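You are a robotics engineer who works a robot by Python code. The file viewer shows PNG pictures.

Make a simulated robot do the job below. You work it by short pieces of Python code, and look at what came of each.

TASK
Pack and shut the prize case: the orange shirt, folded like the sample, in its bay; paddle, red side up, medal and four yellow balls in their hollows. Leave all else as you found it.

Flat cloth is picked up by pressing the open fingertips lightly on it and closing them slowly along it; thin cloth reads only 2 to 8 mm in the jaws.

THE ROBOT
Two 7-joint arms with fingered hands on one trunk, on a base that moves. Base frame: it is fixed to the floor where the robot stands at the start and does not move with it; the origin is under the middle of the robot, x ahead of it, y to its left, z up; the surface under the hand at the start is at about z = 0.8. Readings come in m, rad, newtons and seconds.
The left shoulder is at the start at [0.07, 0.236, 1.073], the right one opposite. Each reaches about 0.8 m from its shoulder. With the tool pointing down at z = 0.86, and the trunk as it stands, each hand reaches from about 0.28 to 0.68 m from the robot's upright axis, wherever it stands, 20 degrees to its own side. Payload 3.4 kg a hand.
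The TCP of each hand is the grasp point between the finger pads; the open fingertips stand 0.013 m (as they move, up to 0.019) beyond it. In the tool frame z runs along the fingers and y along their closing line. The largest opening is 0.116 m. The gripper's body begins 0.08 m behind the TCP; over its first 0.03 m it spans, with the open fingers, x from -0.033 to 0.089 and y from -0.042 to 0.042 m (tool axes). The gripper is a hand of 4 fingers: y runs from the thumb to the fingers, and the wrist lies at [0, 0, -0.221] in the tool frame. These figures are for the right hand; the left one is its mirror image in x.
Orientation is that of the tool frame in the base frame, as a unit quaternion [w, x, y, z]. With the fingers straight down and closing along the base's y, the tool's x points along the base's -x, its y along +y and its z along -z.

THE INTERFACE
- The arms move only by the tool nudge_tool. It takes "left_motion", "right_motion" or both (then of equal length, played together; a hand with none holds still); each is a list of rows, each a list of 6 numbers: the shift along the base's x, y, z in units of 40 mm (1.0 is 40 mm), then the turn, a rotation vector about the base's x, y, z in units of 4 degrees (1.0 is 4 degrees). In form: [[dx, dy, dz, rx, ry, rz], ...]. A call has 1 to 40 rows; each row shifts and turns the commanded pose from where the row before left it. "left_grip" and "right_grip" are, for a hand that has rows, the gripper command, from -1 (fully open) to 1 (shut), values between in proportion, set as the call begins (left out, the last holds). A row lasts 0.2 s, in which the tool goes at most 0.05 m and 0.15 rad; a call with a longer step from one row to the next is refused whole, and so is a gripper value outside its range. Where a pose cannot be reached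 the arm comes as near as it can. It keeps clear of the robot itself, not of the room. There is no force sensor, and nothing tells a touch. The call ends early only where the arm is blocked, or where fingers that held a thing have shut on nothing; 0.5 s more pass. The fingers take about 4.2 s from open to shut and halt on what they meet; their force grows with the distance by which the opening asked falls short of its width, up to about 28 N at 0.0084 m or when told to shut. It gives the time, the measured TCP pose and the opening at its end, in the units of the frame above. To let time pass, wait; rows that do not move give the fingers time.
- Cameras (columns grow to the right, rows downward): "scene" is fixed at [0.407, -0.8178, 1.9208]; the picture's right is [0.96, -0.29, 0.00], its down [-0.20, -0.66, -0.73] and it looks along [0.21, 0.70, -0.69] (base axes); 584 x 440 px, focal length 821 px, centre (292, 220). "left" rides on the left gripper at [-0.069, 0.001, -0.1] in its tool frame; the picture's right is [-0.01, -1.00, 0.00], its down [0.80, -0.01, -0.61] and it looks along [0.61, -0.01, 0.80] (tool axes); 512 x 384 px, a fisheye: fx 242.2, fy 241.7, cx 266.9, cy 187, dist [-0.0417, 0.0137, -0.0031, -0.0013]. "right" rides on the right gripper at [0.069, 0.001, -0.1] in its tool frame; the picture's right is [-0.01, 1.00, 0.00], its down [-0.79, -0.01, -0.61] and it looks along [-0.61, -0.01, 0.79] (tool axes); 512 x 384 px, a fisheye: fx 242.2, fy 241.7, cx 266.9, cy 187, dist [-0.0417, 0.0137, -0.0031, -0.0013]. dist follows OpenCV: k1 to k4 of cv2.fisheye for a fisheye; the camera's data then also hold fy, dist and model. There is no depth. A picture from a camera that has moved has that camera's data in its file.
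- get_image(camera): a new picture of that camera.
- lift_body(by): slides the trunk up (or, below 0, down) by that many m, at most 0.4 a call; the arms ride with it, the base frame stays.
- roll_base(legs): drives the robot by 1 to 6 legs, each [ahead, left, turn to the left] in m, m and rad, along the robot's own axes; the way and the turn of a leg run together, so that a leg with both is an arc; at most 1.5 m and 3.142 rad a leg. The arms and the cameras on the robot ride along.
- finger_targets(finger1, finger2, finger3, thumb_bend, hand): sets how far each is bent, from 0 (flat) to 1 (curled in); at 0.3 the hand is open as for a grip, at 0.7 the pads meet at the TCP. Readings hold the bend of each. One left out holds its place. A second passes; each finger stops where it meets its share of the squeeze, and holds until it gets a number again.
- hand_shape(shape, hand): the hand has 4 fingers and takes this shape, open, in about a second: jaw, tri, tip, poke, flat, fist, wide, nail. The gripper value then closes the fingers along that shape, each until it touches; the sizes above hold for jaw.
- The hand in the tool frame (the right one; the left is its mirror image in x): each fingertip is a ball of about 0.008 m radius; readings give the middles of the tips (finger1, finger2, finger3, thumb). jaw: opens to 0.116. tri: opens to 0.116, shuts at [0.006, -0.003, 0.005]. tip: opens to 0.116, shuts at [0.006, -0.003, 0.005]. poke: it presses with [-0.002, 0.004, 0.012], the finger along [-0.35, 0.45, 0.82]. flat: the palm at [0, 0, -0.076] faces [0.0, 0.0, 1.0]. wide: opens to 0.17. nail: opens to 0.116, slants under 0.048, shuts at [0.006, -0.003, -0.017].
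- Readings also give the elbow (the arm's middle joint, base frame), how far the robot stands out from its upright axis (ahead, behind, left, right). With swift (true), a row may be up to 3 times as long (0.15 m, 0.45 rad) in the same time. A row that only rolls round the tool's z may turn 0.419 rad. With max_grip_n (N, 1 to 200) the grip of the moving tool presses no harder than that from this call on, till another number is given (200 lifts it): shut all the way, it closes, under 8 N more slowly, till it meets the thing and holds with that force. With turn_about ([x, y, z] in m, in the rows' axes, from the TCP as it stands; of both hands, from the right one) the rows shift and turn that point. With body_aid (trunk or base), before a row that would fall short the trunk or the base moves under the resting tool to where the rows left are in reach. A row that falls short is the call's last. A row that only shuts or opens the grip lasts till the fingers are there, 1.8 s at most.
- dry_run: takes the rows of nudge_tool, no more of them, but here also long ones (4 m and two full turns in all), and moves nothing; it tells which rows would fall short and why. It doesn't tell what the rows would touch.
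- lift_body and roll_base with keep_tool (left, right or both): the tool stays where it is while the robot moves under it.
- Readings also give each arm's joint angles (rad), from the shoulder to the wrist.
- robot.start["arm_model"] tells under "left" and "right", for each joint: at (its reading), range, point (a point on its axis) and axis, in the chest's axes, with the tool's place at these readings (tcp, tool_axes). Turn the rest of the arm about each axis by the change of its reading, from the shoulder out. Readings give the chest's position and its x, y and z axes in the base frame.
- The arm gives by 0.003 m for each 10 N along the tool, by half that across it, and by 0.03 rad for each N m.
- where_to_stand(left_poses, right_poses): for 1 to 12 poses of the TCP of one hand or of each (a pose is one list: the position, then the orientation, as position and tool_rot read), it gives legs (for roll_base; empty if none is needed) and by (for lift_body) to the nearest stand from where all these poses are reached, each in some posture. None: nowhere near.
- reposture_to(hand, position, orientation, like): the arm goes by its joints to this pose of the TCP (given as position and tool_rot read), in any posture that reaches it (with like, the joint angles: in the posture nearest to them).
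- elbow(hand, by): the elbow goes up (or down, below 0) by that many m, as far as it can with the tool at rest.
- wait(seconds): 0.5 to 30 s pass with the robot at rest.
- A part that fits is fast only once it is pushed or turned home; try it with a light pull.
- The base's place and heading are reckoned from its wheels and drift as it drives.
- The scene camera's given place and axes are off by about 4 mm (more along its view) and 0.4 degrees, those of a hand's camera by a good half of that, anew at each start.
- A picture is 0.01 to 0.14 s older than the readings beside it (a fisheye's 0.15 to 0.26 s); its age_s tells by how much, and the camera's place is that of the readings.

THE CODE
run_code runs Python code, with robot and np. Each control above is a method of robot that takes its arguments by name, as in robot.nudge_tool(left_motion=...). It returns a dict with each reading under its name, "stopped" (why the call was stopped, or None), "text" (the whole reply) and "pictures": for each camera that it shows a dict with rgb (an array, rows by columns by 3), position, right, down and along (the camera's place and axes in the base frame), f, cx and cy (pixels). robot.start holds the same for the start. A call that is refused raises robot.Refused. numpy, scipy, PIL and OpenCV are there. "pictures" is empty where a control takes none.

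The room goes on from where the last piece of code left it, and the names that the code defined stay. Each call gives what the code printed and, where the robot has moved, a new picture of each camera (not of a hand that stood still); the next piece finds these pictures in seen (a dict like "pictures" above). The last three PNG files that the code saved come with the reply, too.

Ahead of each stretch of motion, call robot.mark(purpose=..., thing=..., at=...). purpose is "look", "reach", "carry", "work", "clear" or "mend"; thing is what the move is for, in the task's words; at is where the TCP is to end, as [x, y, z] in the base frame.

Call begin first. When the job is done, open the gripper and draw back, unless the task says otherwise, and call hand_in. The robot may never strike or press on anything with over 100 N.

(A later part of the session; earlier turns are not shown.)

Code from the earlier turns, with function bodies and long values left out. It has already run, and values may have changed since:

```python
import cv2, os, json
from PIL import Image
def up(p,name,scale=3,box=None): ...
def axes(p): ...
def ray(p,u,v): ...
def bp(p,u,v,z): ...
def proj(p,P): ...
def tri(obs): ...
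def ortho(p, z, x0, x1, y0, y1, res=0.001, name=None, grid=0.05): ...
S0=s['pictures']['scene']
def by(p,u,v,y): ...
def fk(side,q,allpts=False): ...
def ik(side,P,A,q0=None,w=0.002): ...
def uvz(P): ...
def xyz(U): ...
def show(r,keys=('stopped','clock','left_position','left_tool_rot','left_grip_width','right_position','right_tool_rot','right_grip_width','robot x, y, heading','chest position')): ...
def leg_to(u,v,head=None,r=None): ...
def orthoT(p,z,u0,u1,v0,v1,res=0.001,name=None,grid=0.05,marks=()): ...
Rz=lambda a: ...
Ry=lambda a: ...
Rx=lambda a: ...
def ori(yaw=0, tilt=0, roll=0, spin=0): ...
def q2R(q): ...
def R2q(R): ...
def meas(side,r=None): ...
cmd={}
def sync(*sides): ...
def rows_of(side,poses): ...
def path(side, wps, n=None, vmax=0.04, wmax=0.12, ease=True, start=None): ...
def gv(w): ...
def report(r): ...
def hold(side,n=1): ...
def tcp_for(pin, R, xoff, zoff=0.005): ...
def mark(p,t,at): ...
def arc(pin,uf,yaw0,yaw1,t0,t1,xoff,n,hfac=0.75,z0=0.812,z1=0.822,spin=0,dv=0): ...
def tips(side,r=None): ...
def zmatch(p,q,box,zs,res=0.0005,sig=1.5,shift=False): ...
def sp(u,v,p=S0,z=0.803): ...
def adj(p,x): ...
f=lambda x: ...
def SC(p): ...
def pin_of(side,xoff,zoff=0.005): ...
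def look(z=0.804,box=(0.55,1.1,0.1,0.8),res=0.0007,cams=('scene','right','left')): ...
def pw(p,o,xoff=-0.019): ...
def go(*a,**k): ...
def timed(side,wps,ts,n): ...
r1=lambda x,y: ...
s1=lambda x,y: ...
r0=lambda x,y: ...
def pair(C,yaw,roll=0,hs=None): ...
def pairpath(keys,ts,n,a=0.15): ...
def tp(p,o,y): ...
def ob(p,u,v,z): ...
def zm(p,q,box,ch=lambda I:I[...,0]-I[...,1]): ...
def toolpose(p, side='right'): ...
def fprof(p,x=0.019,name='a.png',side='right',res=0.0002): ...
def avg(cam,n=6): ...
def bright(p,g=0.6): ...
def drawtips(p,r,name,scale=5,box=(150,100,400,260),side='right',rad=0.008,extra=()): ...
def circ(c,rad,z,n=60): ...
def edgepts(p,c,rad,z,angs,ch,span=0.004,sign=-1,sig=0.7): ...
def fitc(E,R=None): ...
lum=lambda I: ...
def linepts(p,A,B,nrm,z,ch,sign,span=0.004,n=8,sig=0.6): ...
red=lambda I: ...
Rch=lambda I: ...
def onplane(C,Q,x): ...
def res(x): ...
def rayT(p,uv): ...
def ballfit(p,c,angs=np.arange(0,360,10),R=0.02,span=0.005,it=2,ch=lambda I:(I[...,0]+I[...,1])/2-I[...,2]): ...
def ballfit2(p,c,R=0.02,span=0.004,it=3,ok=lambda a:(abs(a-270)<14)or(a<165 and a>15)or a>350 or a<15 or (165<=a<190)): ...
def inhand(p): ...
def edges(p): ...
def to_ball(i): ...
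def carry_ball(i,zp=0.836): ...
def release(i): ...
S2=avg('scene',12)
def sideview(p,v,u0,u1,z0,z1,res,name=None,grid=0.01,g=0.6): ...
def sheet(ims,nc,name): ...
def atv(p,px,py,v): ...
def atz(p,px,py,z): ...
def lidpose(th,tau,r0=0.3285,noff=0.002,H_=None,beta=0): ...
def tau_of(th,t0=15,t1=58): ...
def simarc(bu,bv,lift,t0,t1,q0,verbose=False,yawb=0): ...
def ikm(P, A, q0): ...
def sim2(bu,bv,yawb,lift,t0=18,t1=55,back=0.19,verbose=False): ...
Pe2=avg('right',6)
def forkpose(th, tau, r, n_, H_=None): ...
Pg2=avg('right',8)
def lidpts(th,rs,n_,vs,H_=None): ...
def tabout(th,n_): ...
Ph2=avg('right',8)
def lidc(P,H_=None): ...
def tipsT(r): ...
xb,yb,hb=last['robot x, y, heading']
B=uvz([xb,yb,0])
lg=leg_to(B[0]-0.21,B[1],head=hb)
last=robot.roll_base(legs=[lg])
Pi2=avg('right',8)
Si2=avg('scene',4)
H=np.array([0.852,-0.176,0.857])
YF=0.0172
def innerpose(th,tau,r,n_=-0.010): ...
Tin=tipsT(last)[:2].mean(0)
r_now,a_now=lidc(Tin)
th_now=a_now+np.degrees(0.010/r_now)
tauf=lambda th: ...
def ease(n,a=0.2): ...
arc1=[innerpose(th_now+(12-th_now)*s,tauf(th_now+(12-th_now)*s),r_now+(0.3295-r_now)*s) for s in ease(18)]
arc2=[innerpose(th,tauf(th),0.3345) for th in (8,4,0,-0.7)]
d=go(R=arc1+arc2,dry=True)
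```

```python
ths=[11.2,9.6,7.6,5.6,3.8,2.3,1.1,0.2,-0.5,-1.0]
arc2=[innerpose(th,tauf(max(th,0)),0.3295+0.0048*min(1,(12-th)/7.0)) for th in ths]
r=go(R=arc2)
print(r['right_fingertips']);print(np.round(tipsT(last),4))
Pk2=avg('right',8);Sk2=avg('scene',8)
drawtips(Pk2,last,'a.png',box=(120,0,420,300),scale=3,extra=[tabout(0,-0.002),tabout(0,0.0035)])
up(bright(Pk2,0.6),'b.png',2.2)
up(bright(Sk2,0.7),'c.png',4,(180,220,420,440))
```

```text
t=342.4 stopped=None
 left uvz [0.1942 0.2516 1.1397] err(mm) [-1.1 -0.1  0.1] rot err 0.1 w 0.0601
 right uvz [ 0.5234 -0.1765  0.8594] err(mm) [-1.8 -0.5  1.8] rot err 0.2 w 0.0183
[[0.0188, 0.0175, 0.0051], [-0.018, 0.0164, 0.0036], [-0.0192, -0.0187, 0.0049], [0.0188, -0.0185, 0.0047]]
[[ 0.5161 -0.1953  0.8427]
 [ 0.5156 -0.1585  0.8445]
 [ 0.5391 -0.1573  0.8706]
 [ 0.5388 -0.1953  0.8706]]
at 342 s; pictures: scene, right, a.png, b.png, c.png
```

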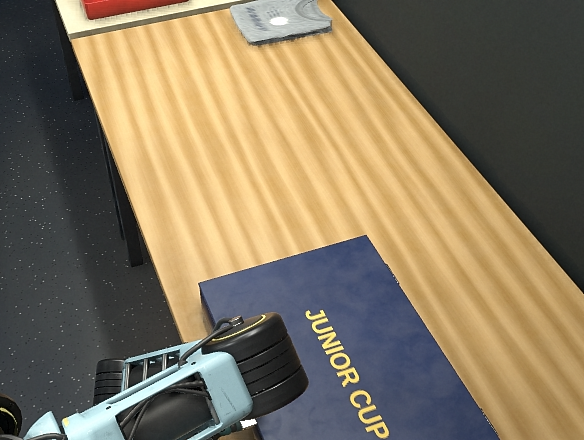

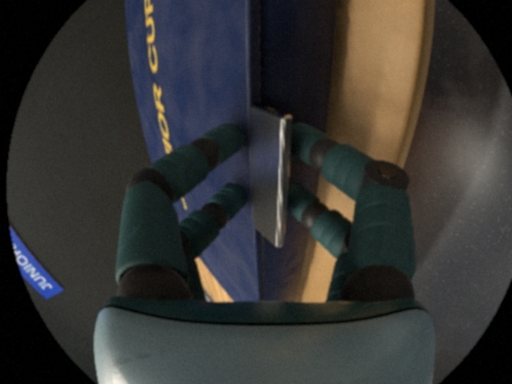

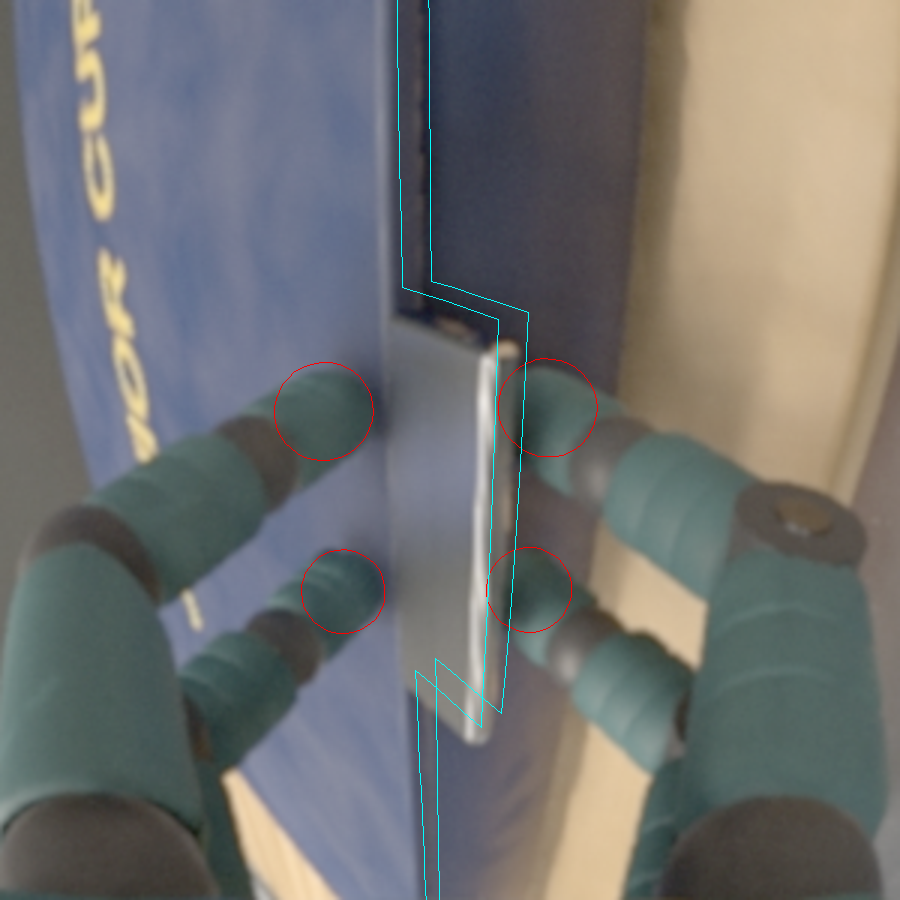

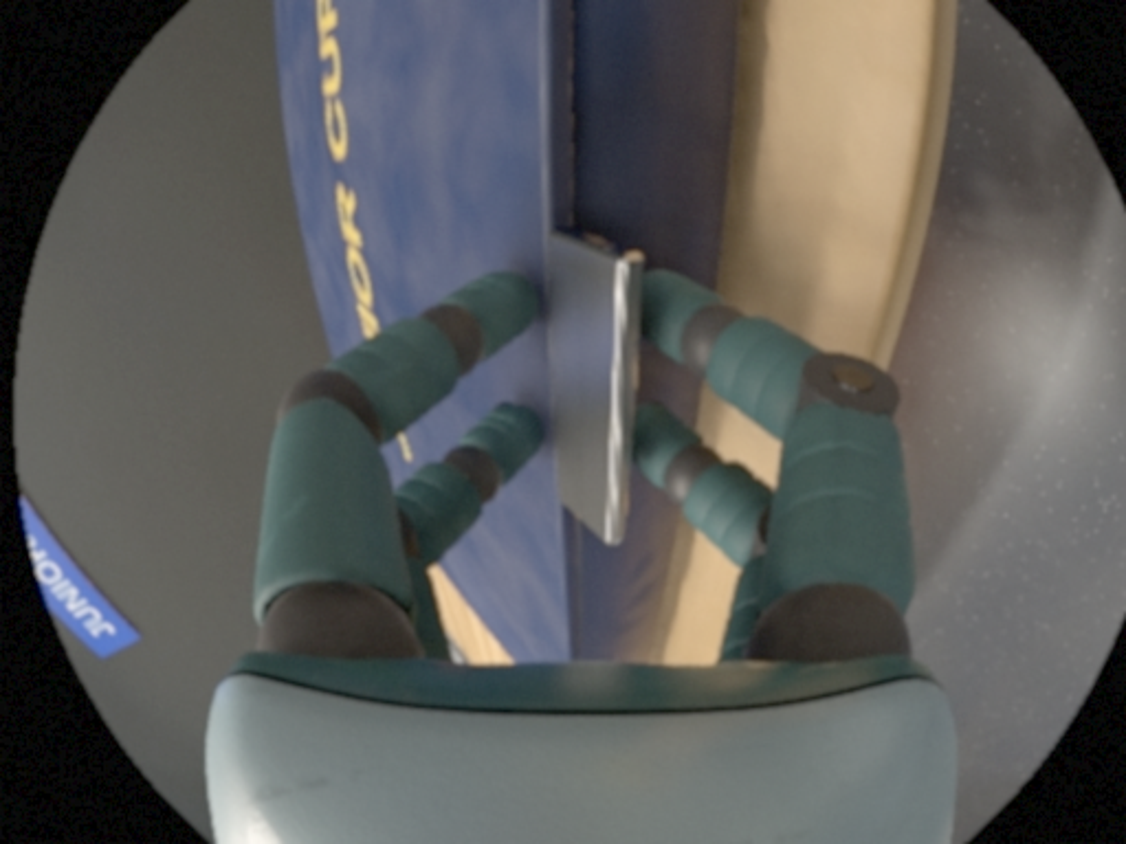

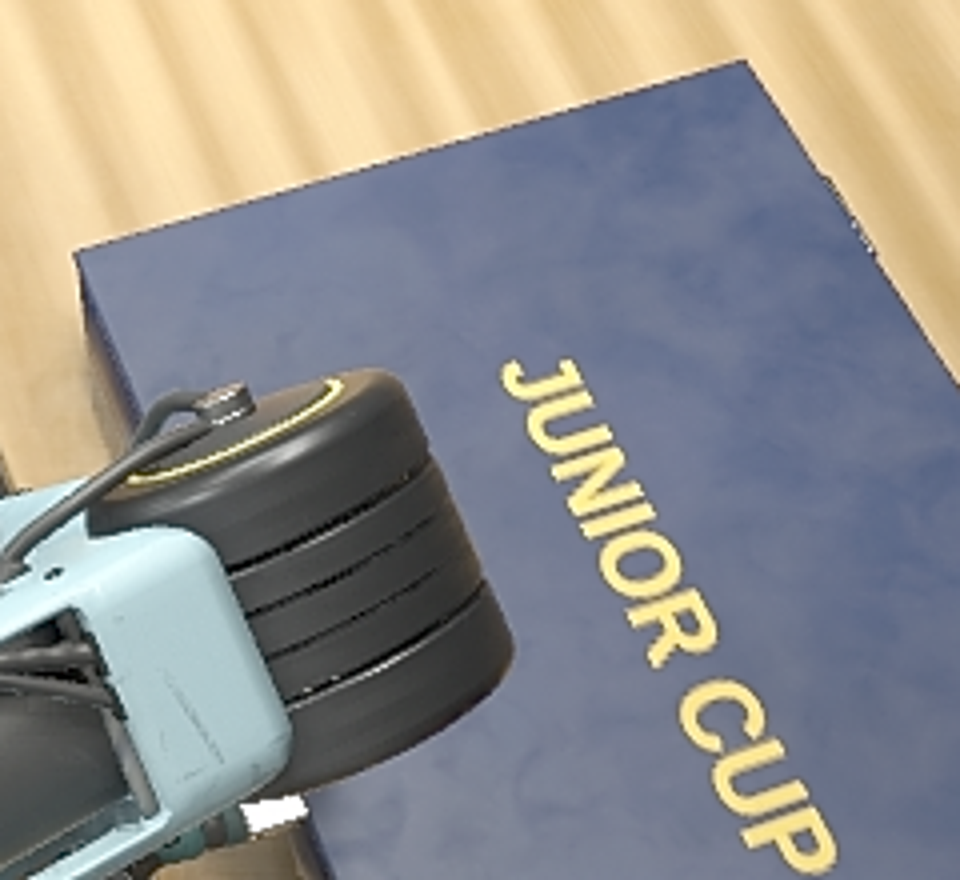

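```python
P0,Rc=cmd['right']
pp=path('right',[(P0+[-0.012,0,0.002],Rc),(P0+[-0.045,-0.005,0.008],ori(0,46,0,90)),([0.445,-0.24,0.93],ori(0,28,0,90)),([0.42,-0.34,1.02],ori(0,10,0,90))],n=17)
d=go(R=pp,dry=True)
if 'every row is in reach' in d['text']:
    mark('clear','lid of the prize case',[0.42,-0.34,1.02])
    r=go(R=pp,rw=0.116)
    Pl2=avg('right',6);Sl2=avg('scene',6)
    up(bright(Pl2,0.7),'a.png',2.2)
    up(Sl2,'b.png',2)
    dif=np.abs(Sl2['rgb'].astype(float)-S0['rgb']).mean(-1)
    sheet([Image.fromarray(S0['rgb']),Image.fromarray(Sl2['rgb'])],2,'c.png')
```

```text
right hand would fall short: row 9, 10, 11, 12, 13, 14, 15, 16 (row 9: joint 4 at its end (1 is at the shoulder); short by 0.009 m and 0.017 rad; the last pose is in reach with the trunk moved by -0.15 m; with body_aid the robot looks for a place from which the rows are in reach)
right fingertips at the last pose, as now bent (base frame): [[0.433, -0.324, 1.012], [0.43, -0.286, 1.013], [0.465, -0.283, 1.018], [0.467, -0.321, 1.018]]
at 342 s; pictures: scene
```

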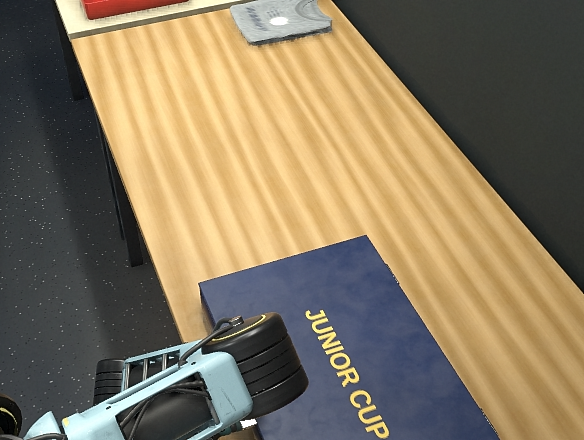

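```python
pp=path('right',[(P0+[-0.012,0,0.002],Rc),(P0+[-0.043,-0.003,0.007],ori(0,43,0,90)),([0.46,-0.20,0.92],ori(0,18,0,90)),([0.455,-0.25,1.0],ori(0,-3,0,90))],n=17)
d=go(R=pp,dry=True)
if 'every row is in reach' in d['text']:
    mark('clear','lid of the prize case',[0.455,-0.25,1.0])
    r=go(R=pp,rw=0.116)
    Pl2=avg('right',6);Sl2=avg('scene',6)
    up(bright(Pl2,0.7),'a.png',2.2)
    up(Sl2,'b.png',2)
    sheet([Image.fromarray(S0['rgb']),Image.fromarray(Sl2['rgb'])],2,'c.png')
```

```text
every row is in reach
right fingertips at the last pose, as now bent (base frame): [[0.458, -0.231, 0.996], [0.456, -0.193, 0.997], [0.491, -0.19, 0.994], [0.493, -0.228, 0.994]]
t=346.3 stopped=None
 left uvz [0.1949 0.2512 1.1398] err(mm) [-0.3 -0.5  0.2] rot err 0.0 w 0.0601
 right uvz [ 0.4539 -0.2505  1.0004] err(mm) [-1.1 -0.5  0.4] rot err 0.2 w 0.1155
at 346 s; pictures: scene, right, a.png, b.png, c.png
```

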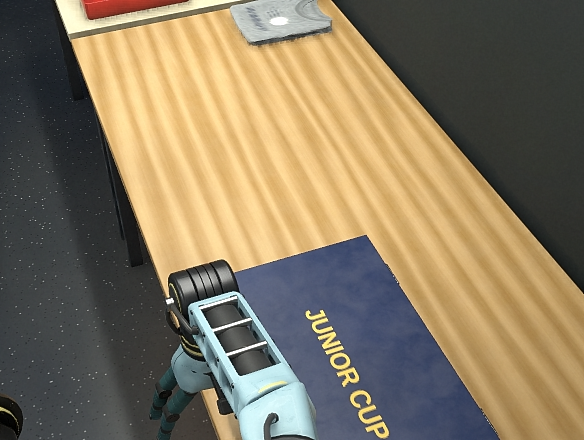

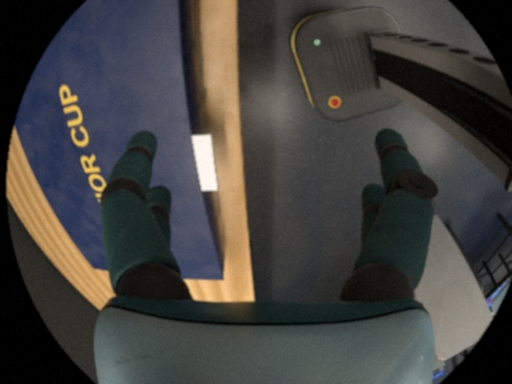

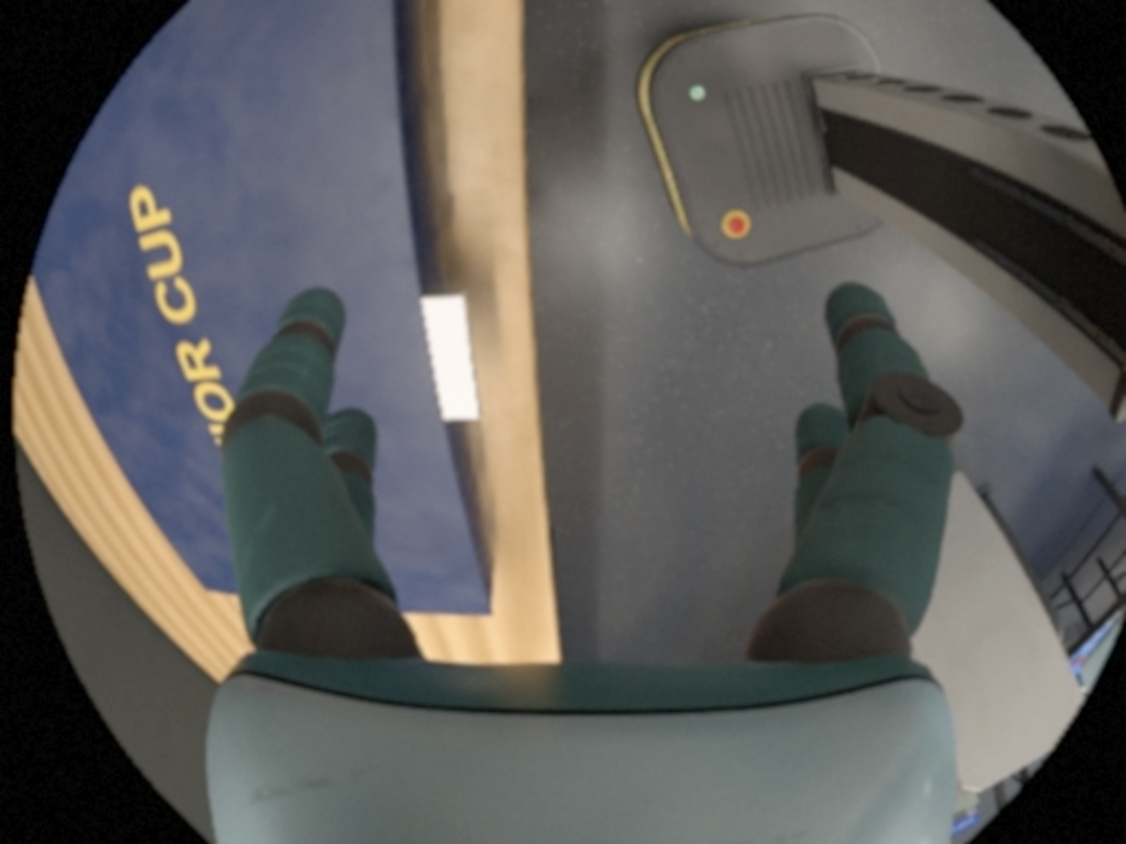

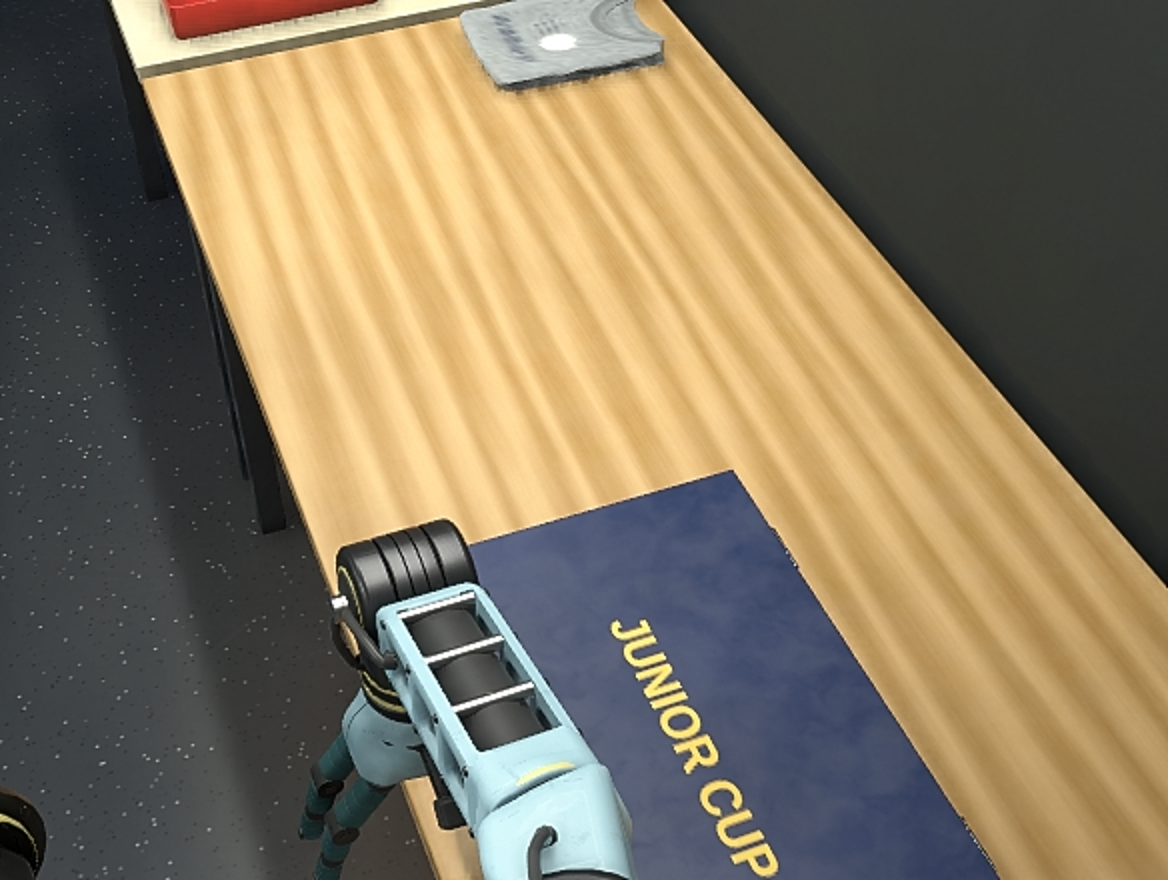

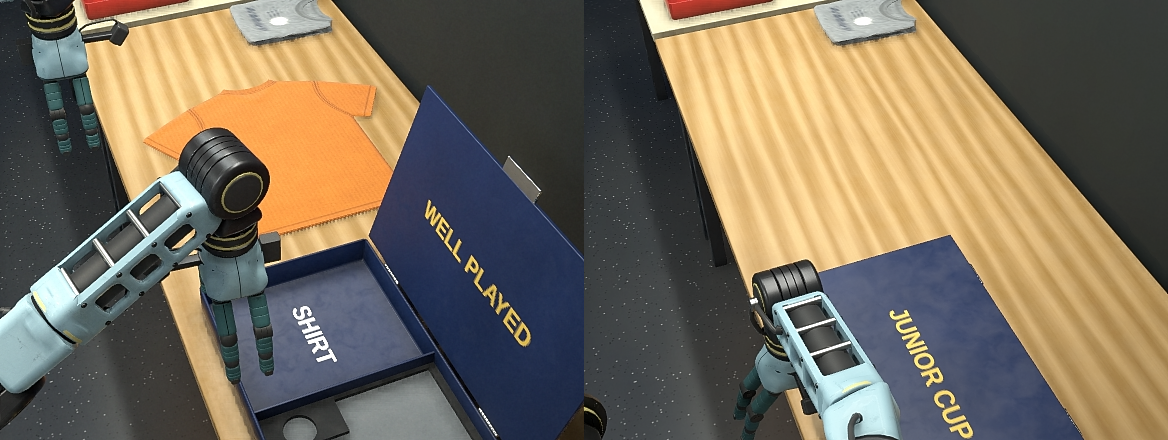

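```python
g=lambda p,b:p['rgb'][b[1]:b[3],b[0]:b[2]].astype(np.float32).mean(-1)
print('lid print, pressed vs released',cv2.phaseCorrelate(g(Sk2,(328,330,400,440)),g(Sl2,(328,330,400,440))))
print('sample, start vs now',cv2.phaseCorrelate(g(S0,(220,0,340,55)),g(Sl2,(220,0,340,55))))
sheet([Image.fromarray(q['rgb']).crop((350,220,430,300)).resize((480,480),Image.BICUBIC) for q in (S0,Sl2)],2,'a.png')
print(last['left_grip_width'],last['right_grip_width'])
```

```text
lid print, pressed vs released ((-0.0008995508360882809, -0.0064930176142397045), 1.0010074733308068)
sample, start vs now ((0.030493881965206526, -0.01576679160259431), 1.0004470963610543)
0.0601 0.1155
at 346 s; pictures: a.png
```

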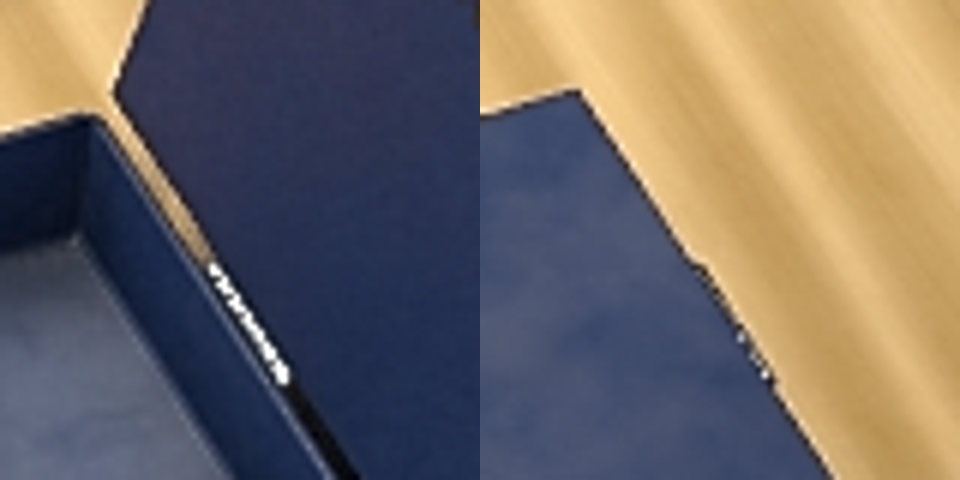

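Request:
hand_in()

```text
Handed in.
```

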